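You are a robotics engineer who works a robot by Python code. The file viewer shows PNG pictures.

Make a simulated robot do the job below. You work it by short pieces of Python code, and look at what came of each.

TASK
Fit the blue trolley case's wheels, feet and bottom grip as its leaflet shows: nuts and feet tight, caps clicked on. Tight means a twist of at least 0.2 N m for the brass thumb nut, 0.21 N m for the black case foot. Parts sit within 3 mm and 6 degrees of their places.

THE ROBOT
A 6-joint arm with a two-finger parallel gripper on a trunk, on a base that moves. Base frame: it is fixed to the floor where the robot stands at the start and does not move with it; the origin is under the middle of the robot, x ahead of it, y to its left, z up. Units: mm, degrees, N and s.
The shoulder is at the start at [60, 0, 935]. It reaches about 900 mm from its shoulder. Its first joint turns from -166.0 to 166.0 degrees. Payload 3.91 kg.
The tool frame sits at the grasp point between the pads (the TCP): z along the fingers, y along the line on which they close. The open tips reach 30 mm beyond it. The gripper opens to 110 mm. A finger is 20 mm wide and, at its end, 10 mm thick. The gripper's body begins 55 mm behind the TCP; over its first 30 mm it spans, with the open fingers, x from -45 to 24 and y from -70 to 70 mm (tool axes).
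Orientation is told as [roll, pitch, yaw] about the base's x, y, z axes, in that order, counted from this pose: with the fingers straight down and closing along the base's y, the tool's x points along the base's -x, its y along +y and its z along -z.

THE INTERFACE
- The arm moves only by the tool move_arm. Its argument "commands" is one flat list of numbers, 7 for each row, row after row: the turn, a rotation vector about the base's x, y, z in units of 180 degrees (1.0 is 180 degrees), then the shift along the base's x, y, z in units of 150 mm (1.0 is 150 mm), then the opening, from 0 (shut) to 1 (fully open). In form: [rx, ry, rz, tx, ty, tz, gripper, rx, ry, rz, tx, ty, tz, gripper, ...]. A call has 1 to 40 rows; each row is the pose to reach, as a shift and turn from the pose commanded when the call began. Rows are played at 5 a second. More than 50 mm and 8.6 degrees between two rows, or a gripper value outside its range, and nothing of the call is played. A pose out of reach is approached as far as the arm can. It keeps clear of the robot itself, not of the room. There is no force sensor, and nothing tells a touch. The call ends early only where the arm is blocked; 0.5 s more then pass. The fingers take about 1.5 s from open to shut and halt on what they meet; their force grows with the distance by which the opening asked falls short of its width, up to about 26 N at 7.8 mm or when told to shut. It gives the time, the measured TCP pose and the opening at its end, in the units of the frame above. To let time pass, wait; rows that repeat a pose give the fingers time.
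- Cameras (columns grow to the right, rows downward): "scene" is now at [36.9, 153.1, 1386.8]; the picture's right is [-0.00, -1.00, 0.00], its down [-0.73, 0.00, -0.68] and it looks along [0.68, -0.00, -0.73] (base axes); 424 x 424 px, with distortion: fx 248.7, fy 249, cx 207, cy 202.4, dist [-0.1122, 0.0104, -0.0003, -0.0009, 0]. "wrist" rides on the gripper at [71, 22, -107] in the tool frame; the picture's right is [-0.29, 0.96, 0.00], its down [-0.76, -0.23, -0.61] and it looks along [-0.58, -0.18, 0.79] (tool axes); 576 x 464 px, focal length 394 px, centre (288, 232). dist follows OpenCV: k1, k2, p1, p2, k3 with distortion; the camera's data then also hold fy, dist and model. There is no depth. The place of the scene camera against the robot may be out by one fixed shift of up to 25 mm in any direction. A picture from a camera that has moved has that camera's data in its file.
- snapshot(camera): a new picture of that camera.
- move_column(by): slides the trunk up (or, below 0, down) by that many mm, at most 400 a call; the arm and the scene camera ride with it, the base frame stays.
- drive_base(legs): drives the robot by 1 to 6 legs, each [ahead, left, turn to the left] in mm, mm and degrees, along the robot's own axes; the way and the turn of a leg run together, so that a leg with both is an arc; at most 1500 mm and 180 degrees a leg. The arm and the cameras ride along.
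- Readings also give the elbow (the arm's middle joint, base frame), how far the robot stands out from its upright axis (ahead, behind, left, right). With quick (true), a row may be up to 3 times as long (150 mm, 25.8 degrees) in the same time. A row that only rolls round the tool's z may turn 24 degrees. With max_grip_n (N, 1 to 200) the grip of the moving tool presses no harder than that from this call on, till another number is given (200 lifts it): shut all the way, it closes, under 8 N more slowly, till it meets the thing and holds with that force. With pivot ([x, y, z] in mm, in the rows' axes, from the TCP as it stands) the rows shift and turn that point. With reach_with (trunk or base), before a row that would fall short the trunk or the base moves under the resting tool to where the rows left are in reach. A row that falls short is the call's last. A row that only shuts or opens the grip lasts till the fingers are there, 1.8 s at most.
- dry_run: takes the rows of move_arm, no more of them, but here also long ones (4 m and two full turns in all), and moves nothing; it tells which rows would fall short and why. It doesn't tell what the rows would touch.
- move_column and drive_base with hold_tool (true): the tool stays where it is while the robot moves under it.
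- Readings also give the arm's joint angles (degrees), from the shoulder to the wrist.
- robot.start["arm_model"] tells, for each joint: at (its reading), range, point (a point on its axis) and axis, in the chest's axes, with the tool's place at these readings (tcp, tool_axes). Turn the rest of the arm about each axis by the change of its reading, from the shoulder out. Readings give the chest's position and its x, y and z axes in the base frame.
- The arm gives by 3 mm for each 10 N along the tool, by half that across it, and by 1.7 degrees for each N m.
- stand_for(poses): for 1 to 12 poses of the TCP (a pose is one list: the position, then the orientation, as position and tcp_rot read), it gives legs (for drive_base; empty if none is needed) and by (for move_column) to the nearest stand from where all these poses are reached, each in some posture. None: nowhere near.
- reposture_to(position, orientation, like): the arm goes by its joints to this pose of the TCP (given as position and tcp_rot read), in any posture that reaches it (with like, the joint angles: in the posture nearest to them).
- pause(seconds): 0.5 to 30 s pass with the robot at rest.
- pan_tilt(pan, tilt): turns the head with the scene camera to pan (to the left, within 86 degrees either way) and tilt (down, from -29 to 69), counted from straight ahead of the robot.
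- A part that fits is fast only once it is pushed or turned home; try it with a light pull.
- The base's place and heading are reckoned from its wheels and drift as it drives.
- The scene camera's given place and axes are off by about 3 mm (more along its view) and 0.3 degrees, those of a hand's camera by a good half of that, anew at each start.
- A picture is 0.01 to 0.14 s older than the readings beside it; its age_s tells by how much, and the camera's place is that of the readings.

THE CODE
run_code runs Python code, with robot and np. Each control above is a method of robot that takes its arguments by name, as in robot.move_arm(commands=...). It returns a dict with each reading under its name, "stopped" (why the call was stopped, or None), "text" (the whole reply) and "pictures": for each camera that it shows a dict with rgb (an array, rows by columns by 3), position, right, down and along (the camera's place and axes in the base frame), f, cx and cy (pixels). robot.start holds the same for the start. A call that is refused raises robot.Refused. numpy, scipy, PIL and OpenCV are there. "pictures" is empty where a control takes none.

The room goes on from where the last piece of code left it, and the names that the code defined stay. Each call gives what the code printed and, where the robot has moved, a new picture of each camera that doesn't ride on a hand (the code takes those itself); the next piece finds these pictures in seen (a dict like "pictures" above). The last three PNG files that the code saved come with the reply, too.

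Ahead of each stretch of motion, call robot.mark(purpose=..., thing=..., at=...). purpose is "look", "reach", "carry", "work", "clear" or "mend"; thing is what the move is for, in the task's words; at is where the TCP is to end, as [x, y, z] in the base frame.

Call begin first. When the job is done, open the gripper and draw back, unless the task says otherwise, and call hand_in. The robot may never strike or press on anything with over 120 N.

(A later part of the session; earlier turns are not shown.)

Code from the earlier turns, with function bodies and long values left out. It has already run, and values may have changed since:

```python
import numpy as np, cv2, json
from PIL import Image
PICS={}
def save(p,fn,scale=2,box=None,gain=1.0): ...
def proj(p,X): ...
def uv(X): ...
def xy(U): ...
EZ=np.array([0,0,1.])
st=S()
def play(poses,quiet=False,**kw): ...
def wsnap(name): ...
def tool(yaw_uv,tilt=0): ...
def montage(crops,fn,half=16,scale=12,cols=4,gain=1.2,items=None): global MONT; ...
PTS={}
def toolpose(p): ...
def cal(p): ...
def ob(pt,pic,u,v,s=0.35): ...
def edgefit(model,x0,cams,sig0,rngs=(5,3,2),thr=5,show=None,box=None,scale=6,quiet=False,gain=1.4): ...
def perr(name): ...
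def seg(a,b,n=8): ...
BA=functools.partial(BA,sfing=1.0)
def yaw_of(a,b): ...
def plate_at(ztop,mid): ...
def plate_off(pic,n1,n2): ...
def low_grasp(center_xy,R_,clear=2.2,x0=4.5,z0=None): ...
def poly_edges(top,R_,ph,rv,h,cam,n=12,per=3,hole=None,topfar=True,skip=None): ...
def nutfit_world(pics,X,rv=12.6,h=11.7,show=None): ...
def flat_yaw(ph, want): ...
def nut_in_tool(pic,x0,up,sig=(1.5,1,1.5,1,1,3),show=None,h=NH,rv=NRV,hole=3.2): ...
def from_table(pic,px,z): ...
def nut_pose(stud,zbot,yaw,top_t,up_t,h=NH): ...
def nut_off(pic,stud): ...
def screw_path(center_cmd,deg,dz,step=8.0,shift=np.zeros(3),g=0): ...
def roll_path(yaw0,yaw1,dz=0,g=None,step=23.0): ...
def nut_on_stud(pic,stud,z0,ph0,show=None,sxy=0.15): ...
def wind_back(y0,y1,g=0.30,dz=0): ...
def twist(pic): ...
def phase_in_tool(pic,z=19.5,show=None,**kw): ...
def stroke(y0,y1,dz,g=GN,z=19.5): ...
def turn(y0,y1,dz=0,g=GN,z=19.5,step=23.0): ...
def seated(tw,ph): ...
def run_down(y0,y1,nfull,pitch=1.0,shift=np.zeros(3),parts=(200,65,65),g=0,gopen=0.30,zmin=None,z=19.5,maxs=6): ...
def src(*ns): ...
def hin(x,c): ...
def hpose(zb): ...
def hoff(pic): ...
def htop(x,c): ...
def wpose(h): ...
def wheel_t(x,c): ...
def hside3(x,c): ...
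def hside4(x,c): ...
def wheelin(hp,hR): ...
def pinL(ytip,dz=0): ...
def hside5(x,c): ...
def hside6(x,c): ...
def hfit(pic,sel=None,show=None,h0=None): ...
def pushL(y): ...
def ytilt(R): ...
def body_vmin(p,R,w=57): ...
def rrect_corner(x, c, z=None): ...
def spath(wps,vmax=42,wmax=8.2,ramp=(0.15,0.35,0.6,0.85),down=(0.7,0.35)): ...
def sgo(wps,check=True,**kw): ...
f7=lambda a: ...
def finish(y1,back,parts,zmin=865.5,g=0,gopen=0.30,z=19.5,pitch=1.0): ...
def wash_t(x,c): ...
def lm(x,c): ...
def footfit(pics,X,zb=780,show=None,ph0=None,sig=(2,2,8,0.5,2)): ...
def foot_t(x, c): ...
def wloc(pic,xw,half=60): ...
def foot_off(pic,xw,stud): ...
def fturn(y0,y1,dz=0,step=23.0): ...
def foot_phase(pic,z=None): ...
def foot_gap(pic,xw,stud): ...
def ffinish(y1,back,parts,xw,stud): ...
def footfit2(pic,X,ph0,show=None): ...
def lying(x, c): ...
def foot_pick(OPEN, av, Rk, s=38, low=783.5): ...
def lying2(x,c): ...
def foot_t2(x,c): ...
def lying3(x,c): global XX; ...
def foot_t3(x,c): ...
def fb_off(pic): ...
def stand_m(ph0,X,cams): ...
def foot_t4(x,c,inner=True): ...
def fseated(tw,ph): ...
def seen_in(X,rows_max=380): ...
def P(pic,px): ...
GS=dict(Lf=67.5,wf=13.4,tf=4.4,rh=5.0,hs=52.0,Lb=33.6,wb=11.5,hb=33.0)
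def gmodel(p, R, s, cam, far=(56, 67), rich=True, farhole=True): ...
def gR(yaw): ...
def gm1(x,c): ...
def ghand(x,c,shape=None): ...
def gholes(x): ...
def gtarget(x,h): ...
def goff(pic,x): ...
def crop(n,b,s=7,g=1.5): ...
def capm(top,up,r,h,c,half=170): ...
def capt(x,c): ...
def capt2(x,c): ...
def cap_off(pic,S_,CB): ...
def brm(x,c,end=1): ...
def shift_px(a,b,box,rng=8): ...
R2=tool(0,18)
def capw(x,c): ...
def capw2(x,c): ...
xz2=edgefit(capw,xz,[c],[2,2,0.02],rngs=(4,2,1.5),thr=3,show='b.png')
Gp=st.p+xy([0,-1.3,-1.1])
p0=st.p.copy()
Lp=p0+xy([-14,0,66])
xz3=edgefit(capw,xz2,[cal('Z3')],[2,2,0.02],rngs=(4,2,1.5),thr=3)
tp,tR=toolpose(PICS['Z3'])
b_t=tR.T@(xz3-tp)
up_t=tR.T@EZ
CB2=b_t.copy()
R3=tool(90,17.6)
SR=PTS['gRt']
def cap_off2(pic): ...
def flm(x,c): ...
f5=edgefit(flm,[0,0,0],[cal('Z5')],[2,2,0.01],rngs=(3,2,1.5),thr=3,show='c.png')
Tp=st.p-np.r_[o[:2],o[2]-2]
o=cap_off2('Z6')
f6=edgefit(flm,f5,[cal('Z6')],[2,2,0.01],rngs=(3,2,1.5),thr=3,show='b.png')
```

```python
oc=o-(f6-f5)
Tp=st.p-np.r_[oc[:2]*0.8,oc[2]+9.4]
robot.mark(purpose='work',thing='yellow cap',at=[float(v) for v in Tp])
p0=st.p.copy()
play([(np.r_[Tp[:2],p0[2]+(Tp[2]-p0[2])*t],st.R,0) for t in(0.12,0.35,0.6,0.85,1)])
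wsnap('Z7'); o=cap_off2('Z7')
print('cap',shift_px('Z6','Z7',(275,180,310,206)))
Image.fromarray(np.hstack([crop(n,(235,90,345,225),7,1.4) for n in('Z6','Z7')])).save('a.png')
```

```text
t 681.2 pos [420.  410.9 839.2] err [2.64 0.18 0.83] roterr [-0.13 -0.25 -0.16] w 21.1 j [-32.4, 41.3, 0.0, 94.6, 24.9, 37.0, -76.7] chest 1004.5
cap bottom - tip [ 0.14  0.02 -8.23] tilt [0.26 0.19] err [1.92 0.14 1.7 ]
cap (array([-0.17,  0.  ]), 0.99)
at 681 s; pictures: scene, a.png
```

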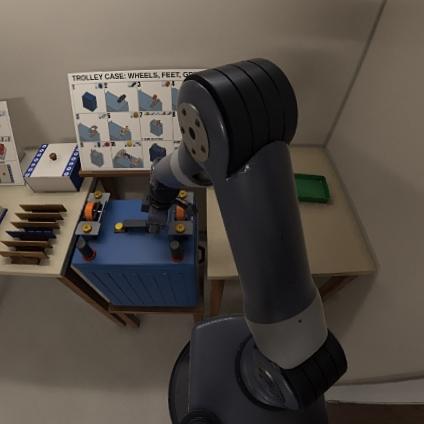

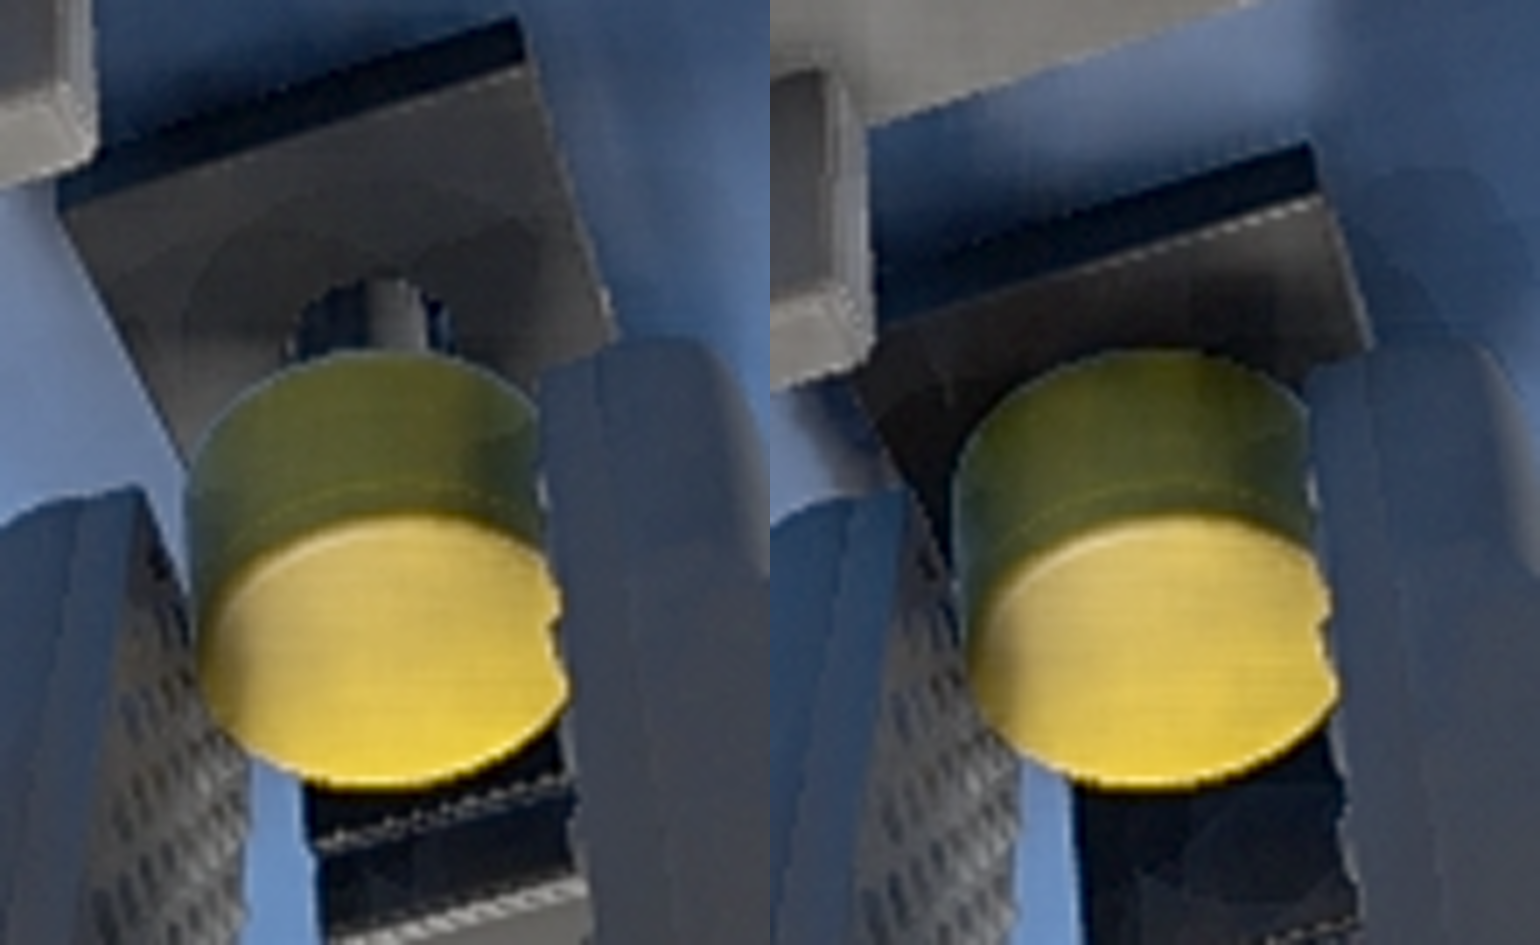

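```python
p0=st.p.copy(); D=xy([0,0.9,-7.0])
robot.mark(purpose='work',thing='yellow cap',at=[float(v) for v in p0+D])
play([(p0+D*t,st.R,0) for t in(0.35,0.7,1)])
wsnap('Z8'); o=cap_off2('Z8')
print('cap',shift_px('Z7','Z8',(275,180,310,206)),'flange',shift_px('Z7','Z8',(295,105,322,128)))
Image.fromarray(np.hstack([crop(n,(235,90,345,225),7,1.4) for n in('Z7','Z8')])).save('a.png')
```

```text
t 682.0 pos [419.  408.8 840.2] err [ 1.93 -2.77  8.83] roterr [ 0.03 -0.09 -0.03] w 21.1 j [-32.4, 41.6, 0.0, 94.5, 25.2, 36.9, -77.1] chest 1004.1
cap bottom - tip [-0.79 -0.61 -9.14] tilt [ 0.38 -0.02] err [ 1.66 -1.71  7.76]
cap (array([-0.17,  0.  ]), 1.0) flange (array([-0.17,  3.  ]), 0.98)
at 682 s; pictures: scene, a.png
```

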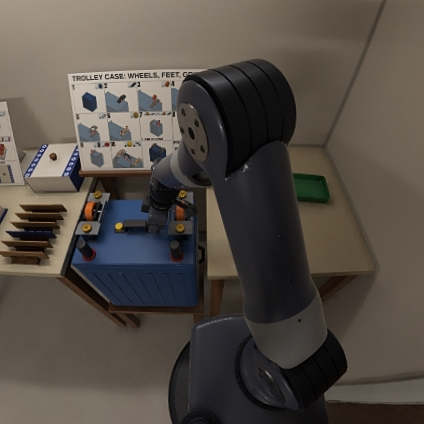

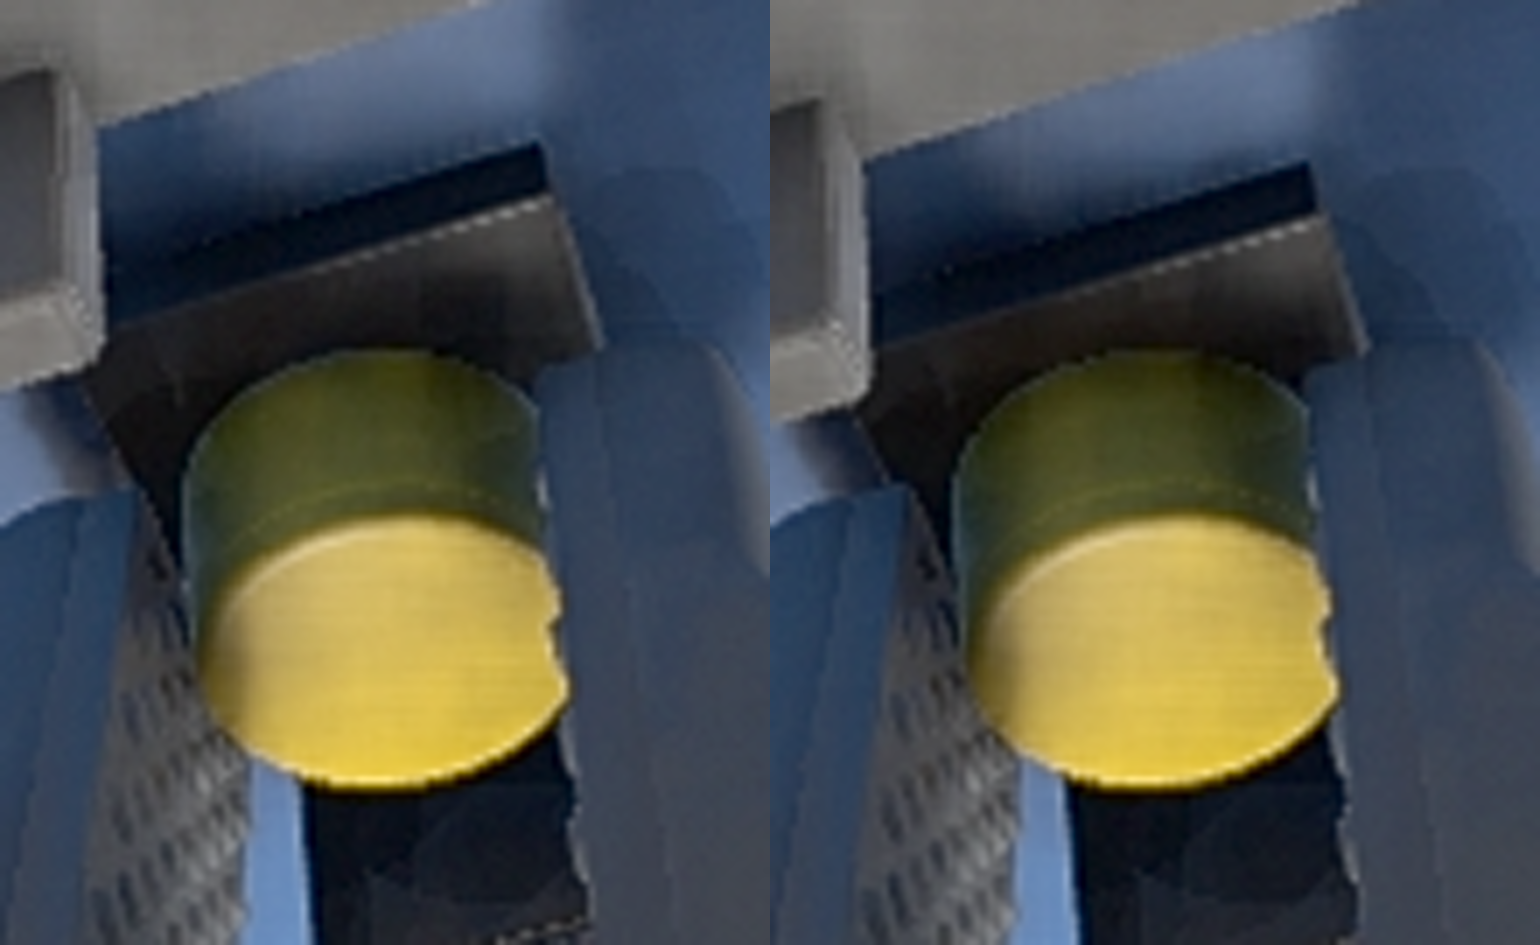

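```python
p0=st.p.copy(); D=xy([-0.3,-1.6,7.3]); Tp=p0+D+[0,0,2.5]
robot.mark(purpose='work',thing='yellow cap',at=[float(v) for v in Tp])
play([(p0+D*0.5,st.R,0),(p0+D,st.R,0),(Tp,st.R,0)])
wsnap('Z9'); o=cap_off2('Z9')
print('cap',shift_px('Z8','Z9',(275,180,310,206)),'flange',shift_px('Z8','Z9',(295,105,322,128)),'plate',shift_px('Z8','Z9',(225,95,255,155)))
Image.fromarray(np.hstack([crop(n,(235,90,345,225),7,1.4) for n in('Z8','Z9')])).save('a.png')
```

```text
t 682.8 pos [418.9 408.9 840.2] err [ 1.59 -1.06 -0.97] roterr [-0.25 -0.19 -0.03] w 20.7 j [-32.5, 41.3, 0.0, 94.6, 24.8, 37.0, -76.7] chest 1004.6
cap bottom - tip [-0.43 -0.64 -9.22] tilt [0.27 0.23] err [ 1.67  0.11 -2.09]
cap (array([0., 0.]), 1.0) flange (array([-0.33,  0.  ]), 0.99) plate (array([-0.17, -1.  ]), 0.99)
at 683 s; pictures: scene, a.png
```

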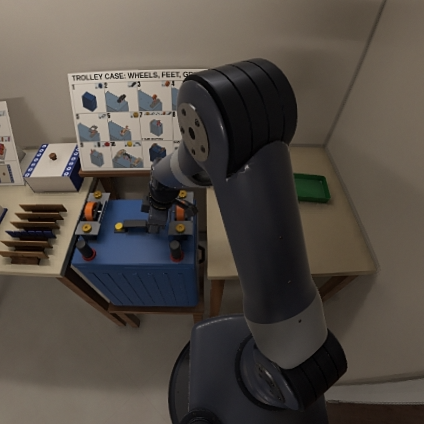

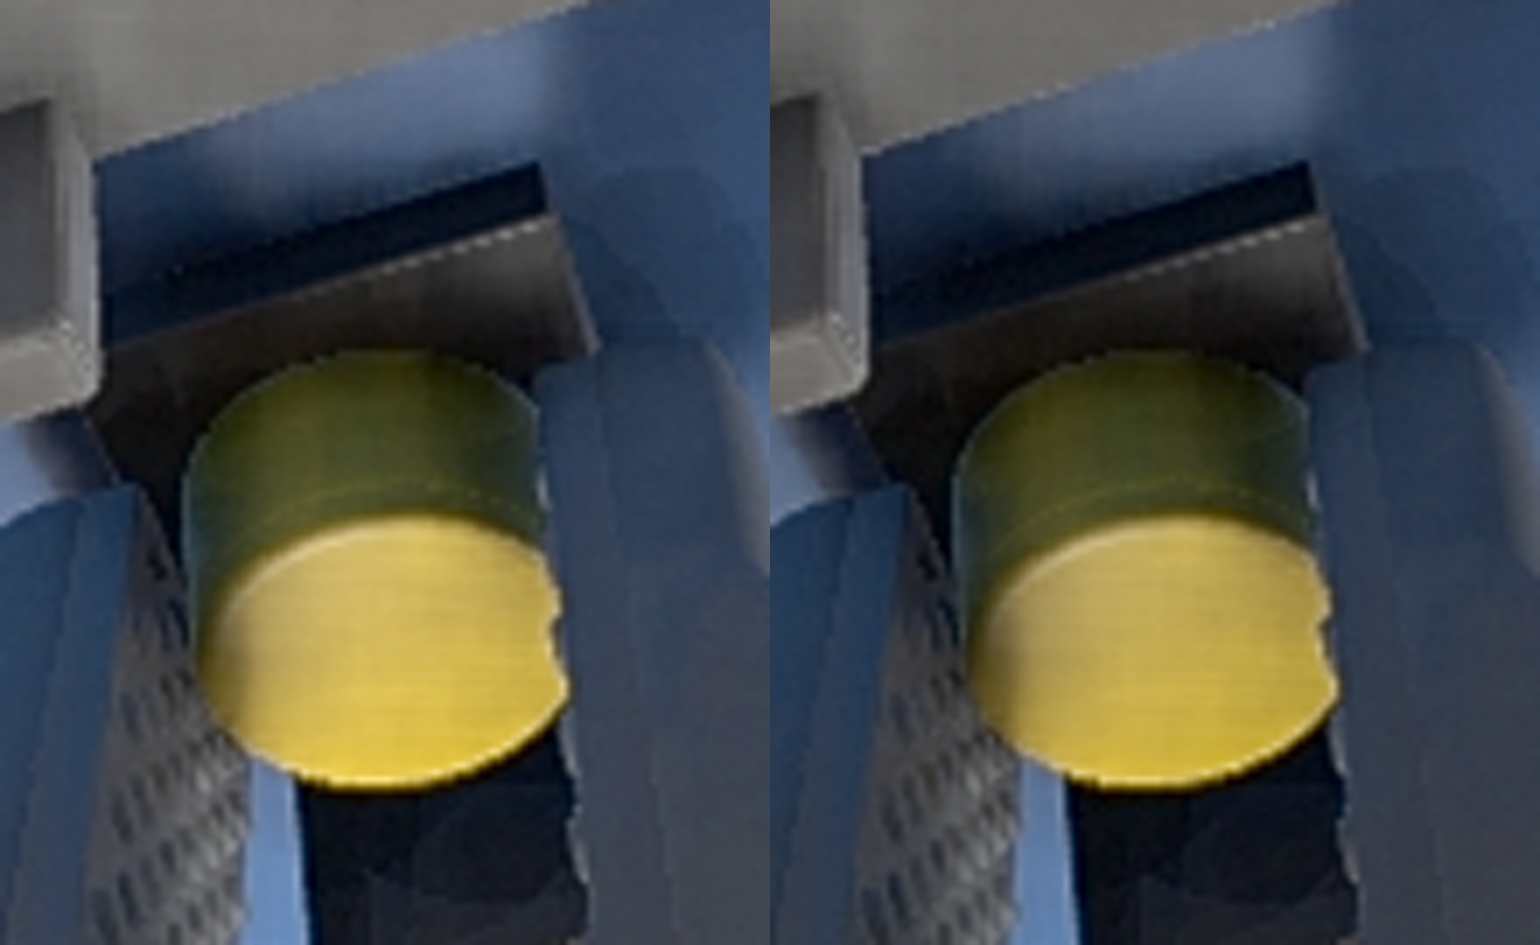

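```python
p0=st.p-[0,0,2.2]; Fp=xy([545,110,1000])
robot.mark(purpose='clear',thing='yellow cap',at=[float(v) for v in Fp])
play([(p0,st.R,0),(p0,st.R,0.33)],quiet=True); print(st.last['gripper_width'])
wsnap('Z10')
sgo([(p0+xy([0,-6,45]),st.R,0.36,22),(xy([532,225,935]),st.R,0.55),(Fp,tool(90,16),1.0)],vmax=42)
wsnap('E1p'); save(PICS['E1p'],'a.png',2.4,gain=1.2)
save(PICS['Z10'],'b.png',6,box=(215,90,365,230),gain=1.4)
r=robot.snapshot(camera='scene'); sp=r['pictures']['scene']; save(sp,'c.png',7,box=(60,175,215,290),gain=1.3)
```

```text
35.9
10 every row is in reach
t 685.9 pos [ 480.5  281.7 1000.7] err [1.   0.26 0.7 ] roterr [ 0.06 -0.18  0.04] w 109.9 j [-13.9, 19.5, 0.0, 93.6, 17.4, 63.8, -83.5] chest 1005.0
at 686 s; pictures: scene, a.png, b.png, c.png
```

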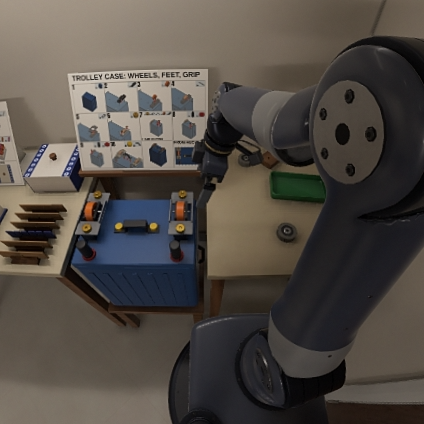

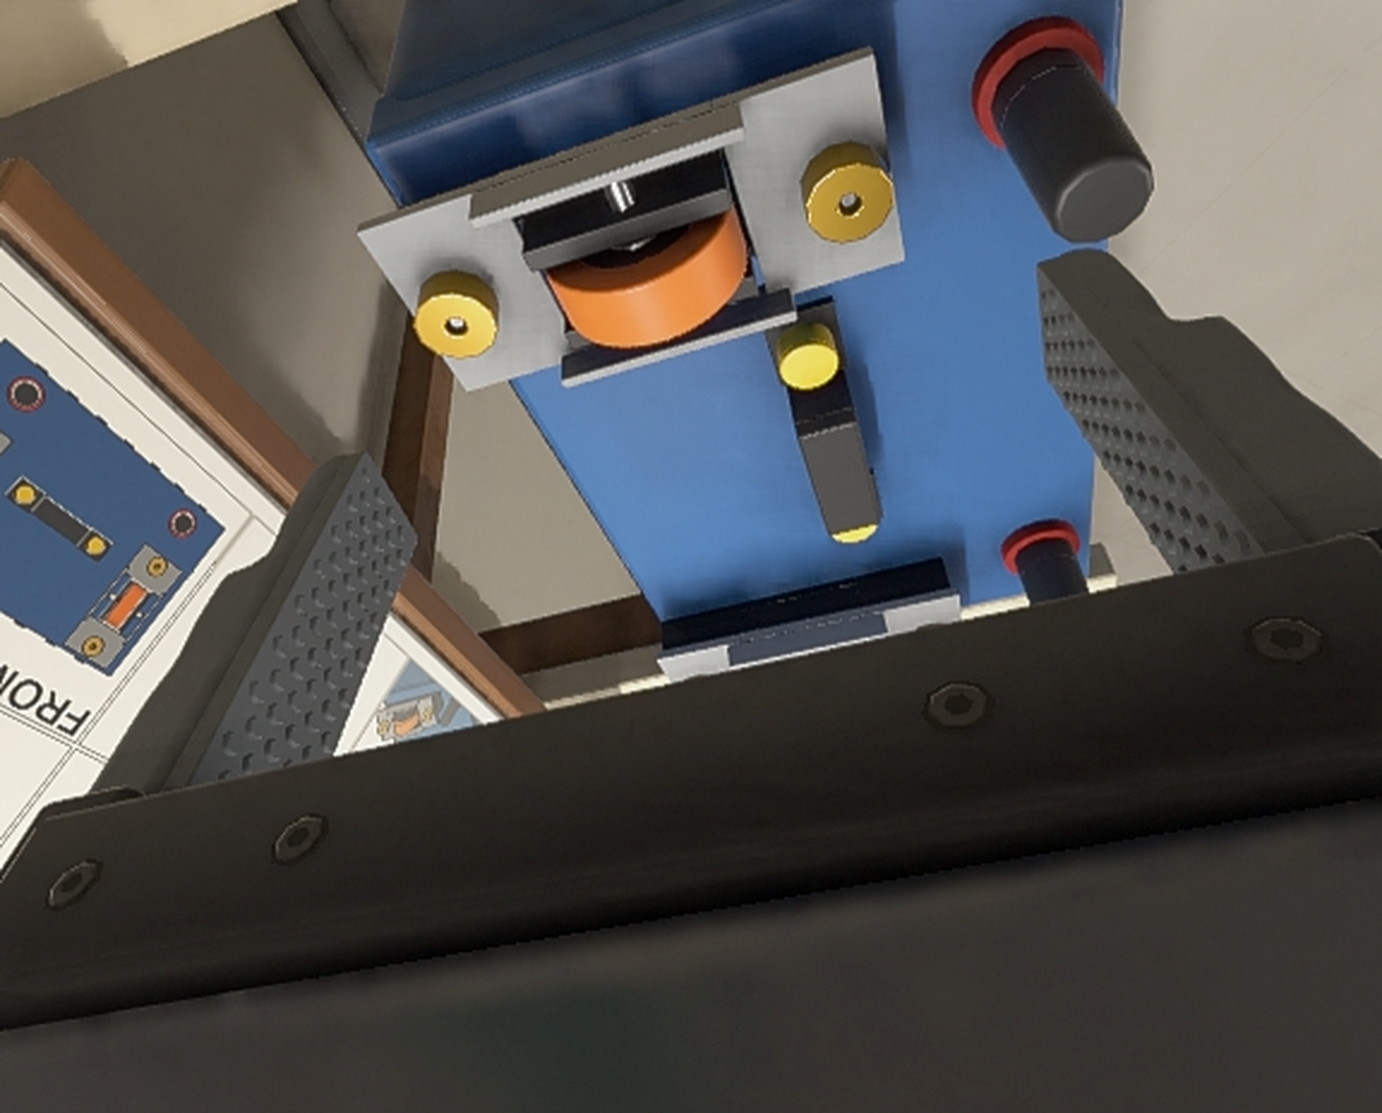

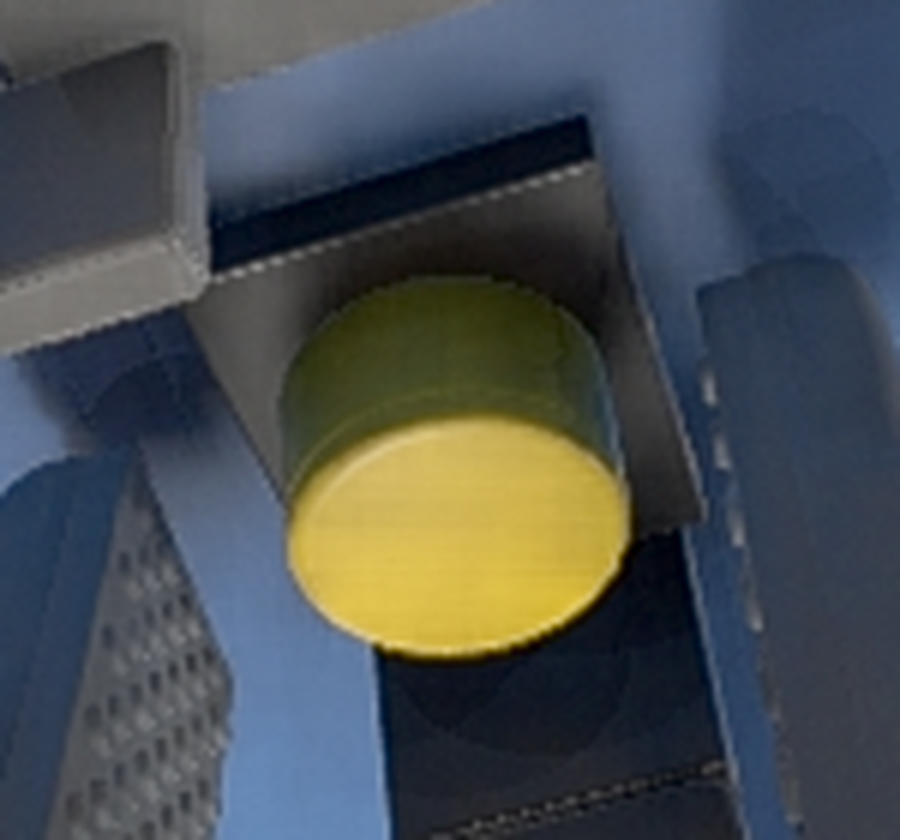

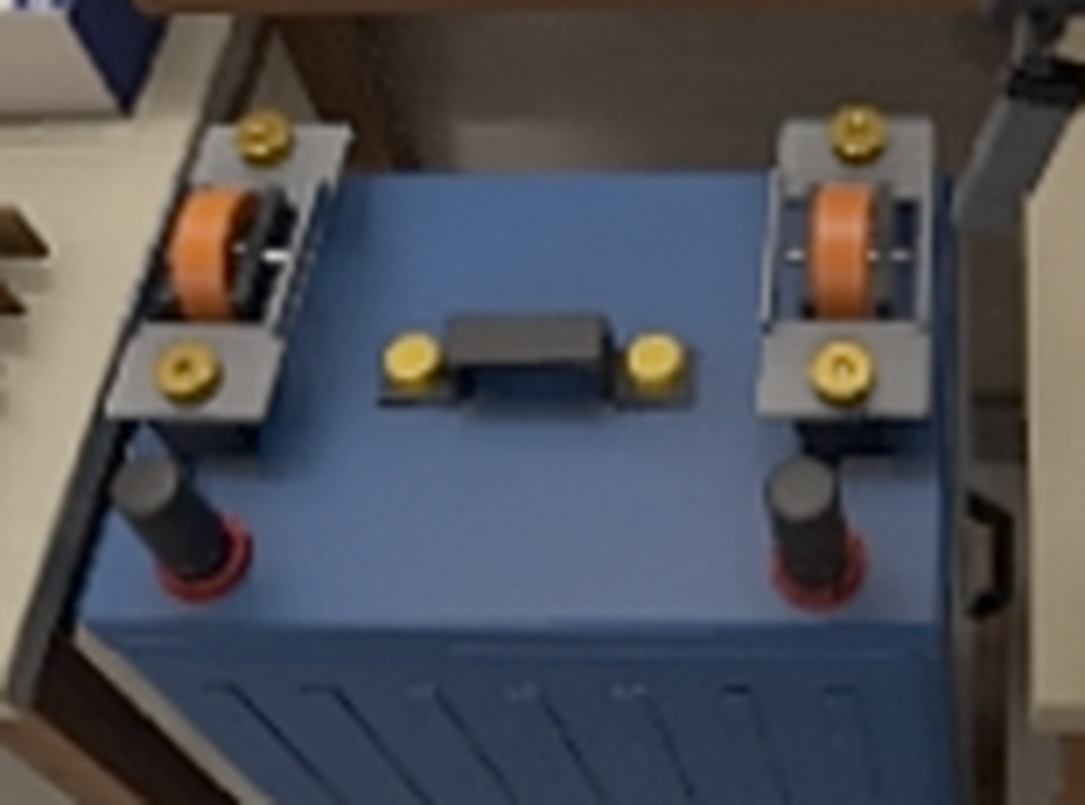

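```python
s0=PICS['s0']; print(s0['position'],sp['position'])
for k in ['s0','s1','s2','s3','s4','s5','s6','s7','s8','s9']: print(k,PICS[k]['position'],PICS[k]['along'])
k=min(['s1','s2','s3'],key=lambda k:np.linalg.norm(PICS[k]['position']-sp['position'])+500*np.linalg.norm(np.array(PICS[k]['along'])-sp['along'])); print(k)
save(np.hstack([PICS[k]['rgb'][60:330,0:380],sp['rgb'][60:330,0:380]]),'a.png',2.4,gain=1.2)
```

```text
[  36.9  153.1 1386.8] [  93.   151.6 1448.6]
s0 [  36.9  153.1 1386.8] [ 0.68 -0.   -0.73]
s1 [  32.4  201.8 1399.3] [ 0.68  0.36 -0.64]
s2 [  92.7  152.2 1448.5] [ 0.58  0.2  -0.79]
s3 [  93.   151.8 1448.6] [ 0.58  0.2  -0.79]
s4 [  93.9  151.  1448.7] [ 0.58  0.2  -0.79]
s5 [  92.8  152.8 1448.4] [ 0.58  0.2  -0.79]
s6 [  93.3  152.4 1448.5] [ 0.58  0.2  -0.79]
s7 [  92.9  152.8 1448.4] [ 0.58  0.2  -0.79]
s8 [  93.1  153.2 1448.4] [ 0.58  0.2  -0.79]
s9 [  92.5  152.9 1448.4] [ 0.58  0.2  -0.79]
s3
at 686 s; pictures: a.png
```

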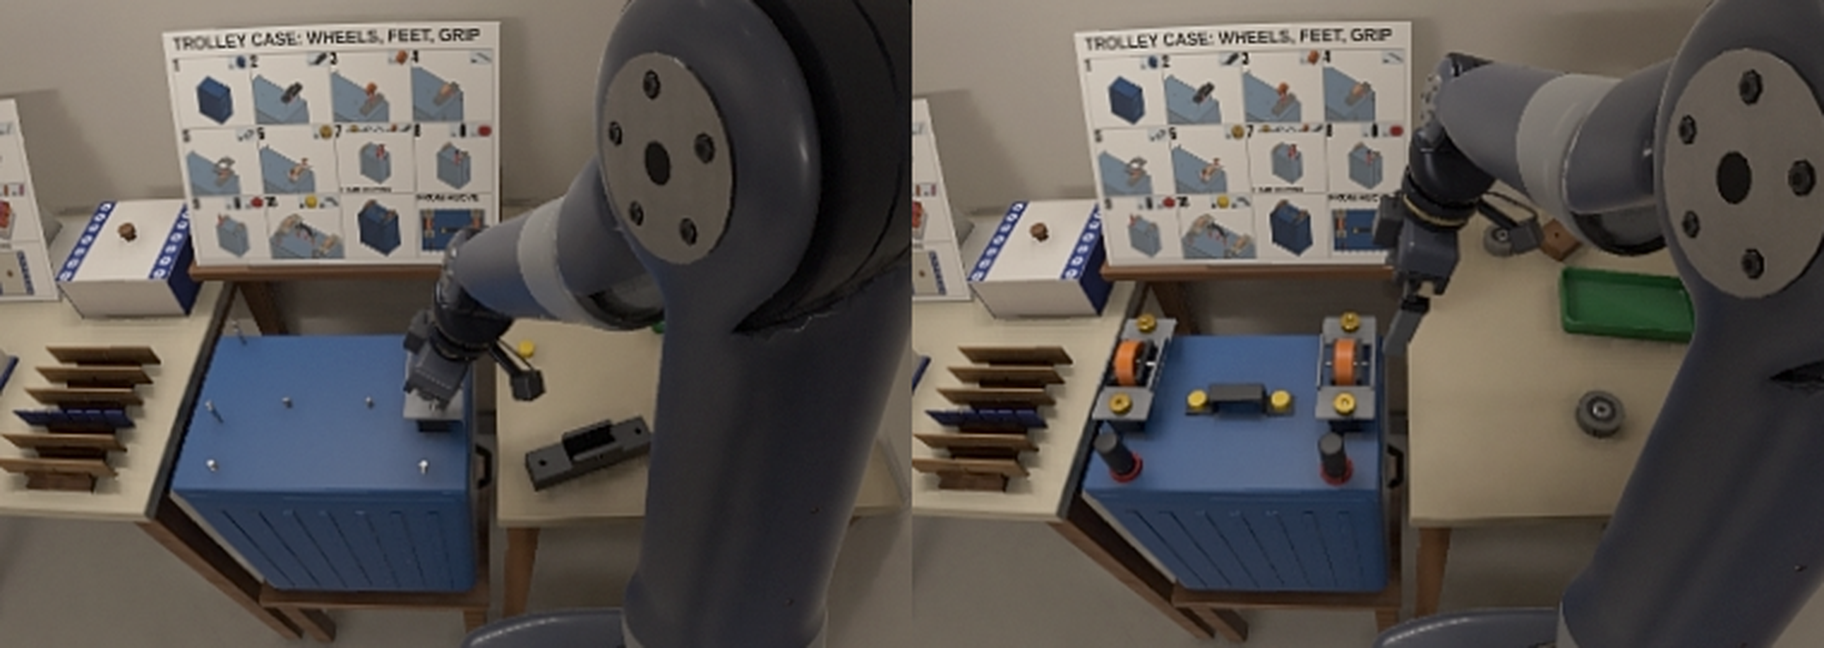

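Request:
hand_in()

```text
Handed in.
```

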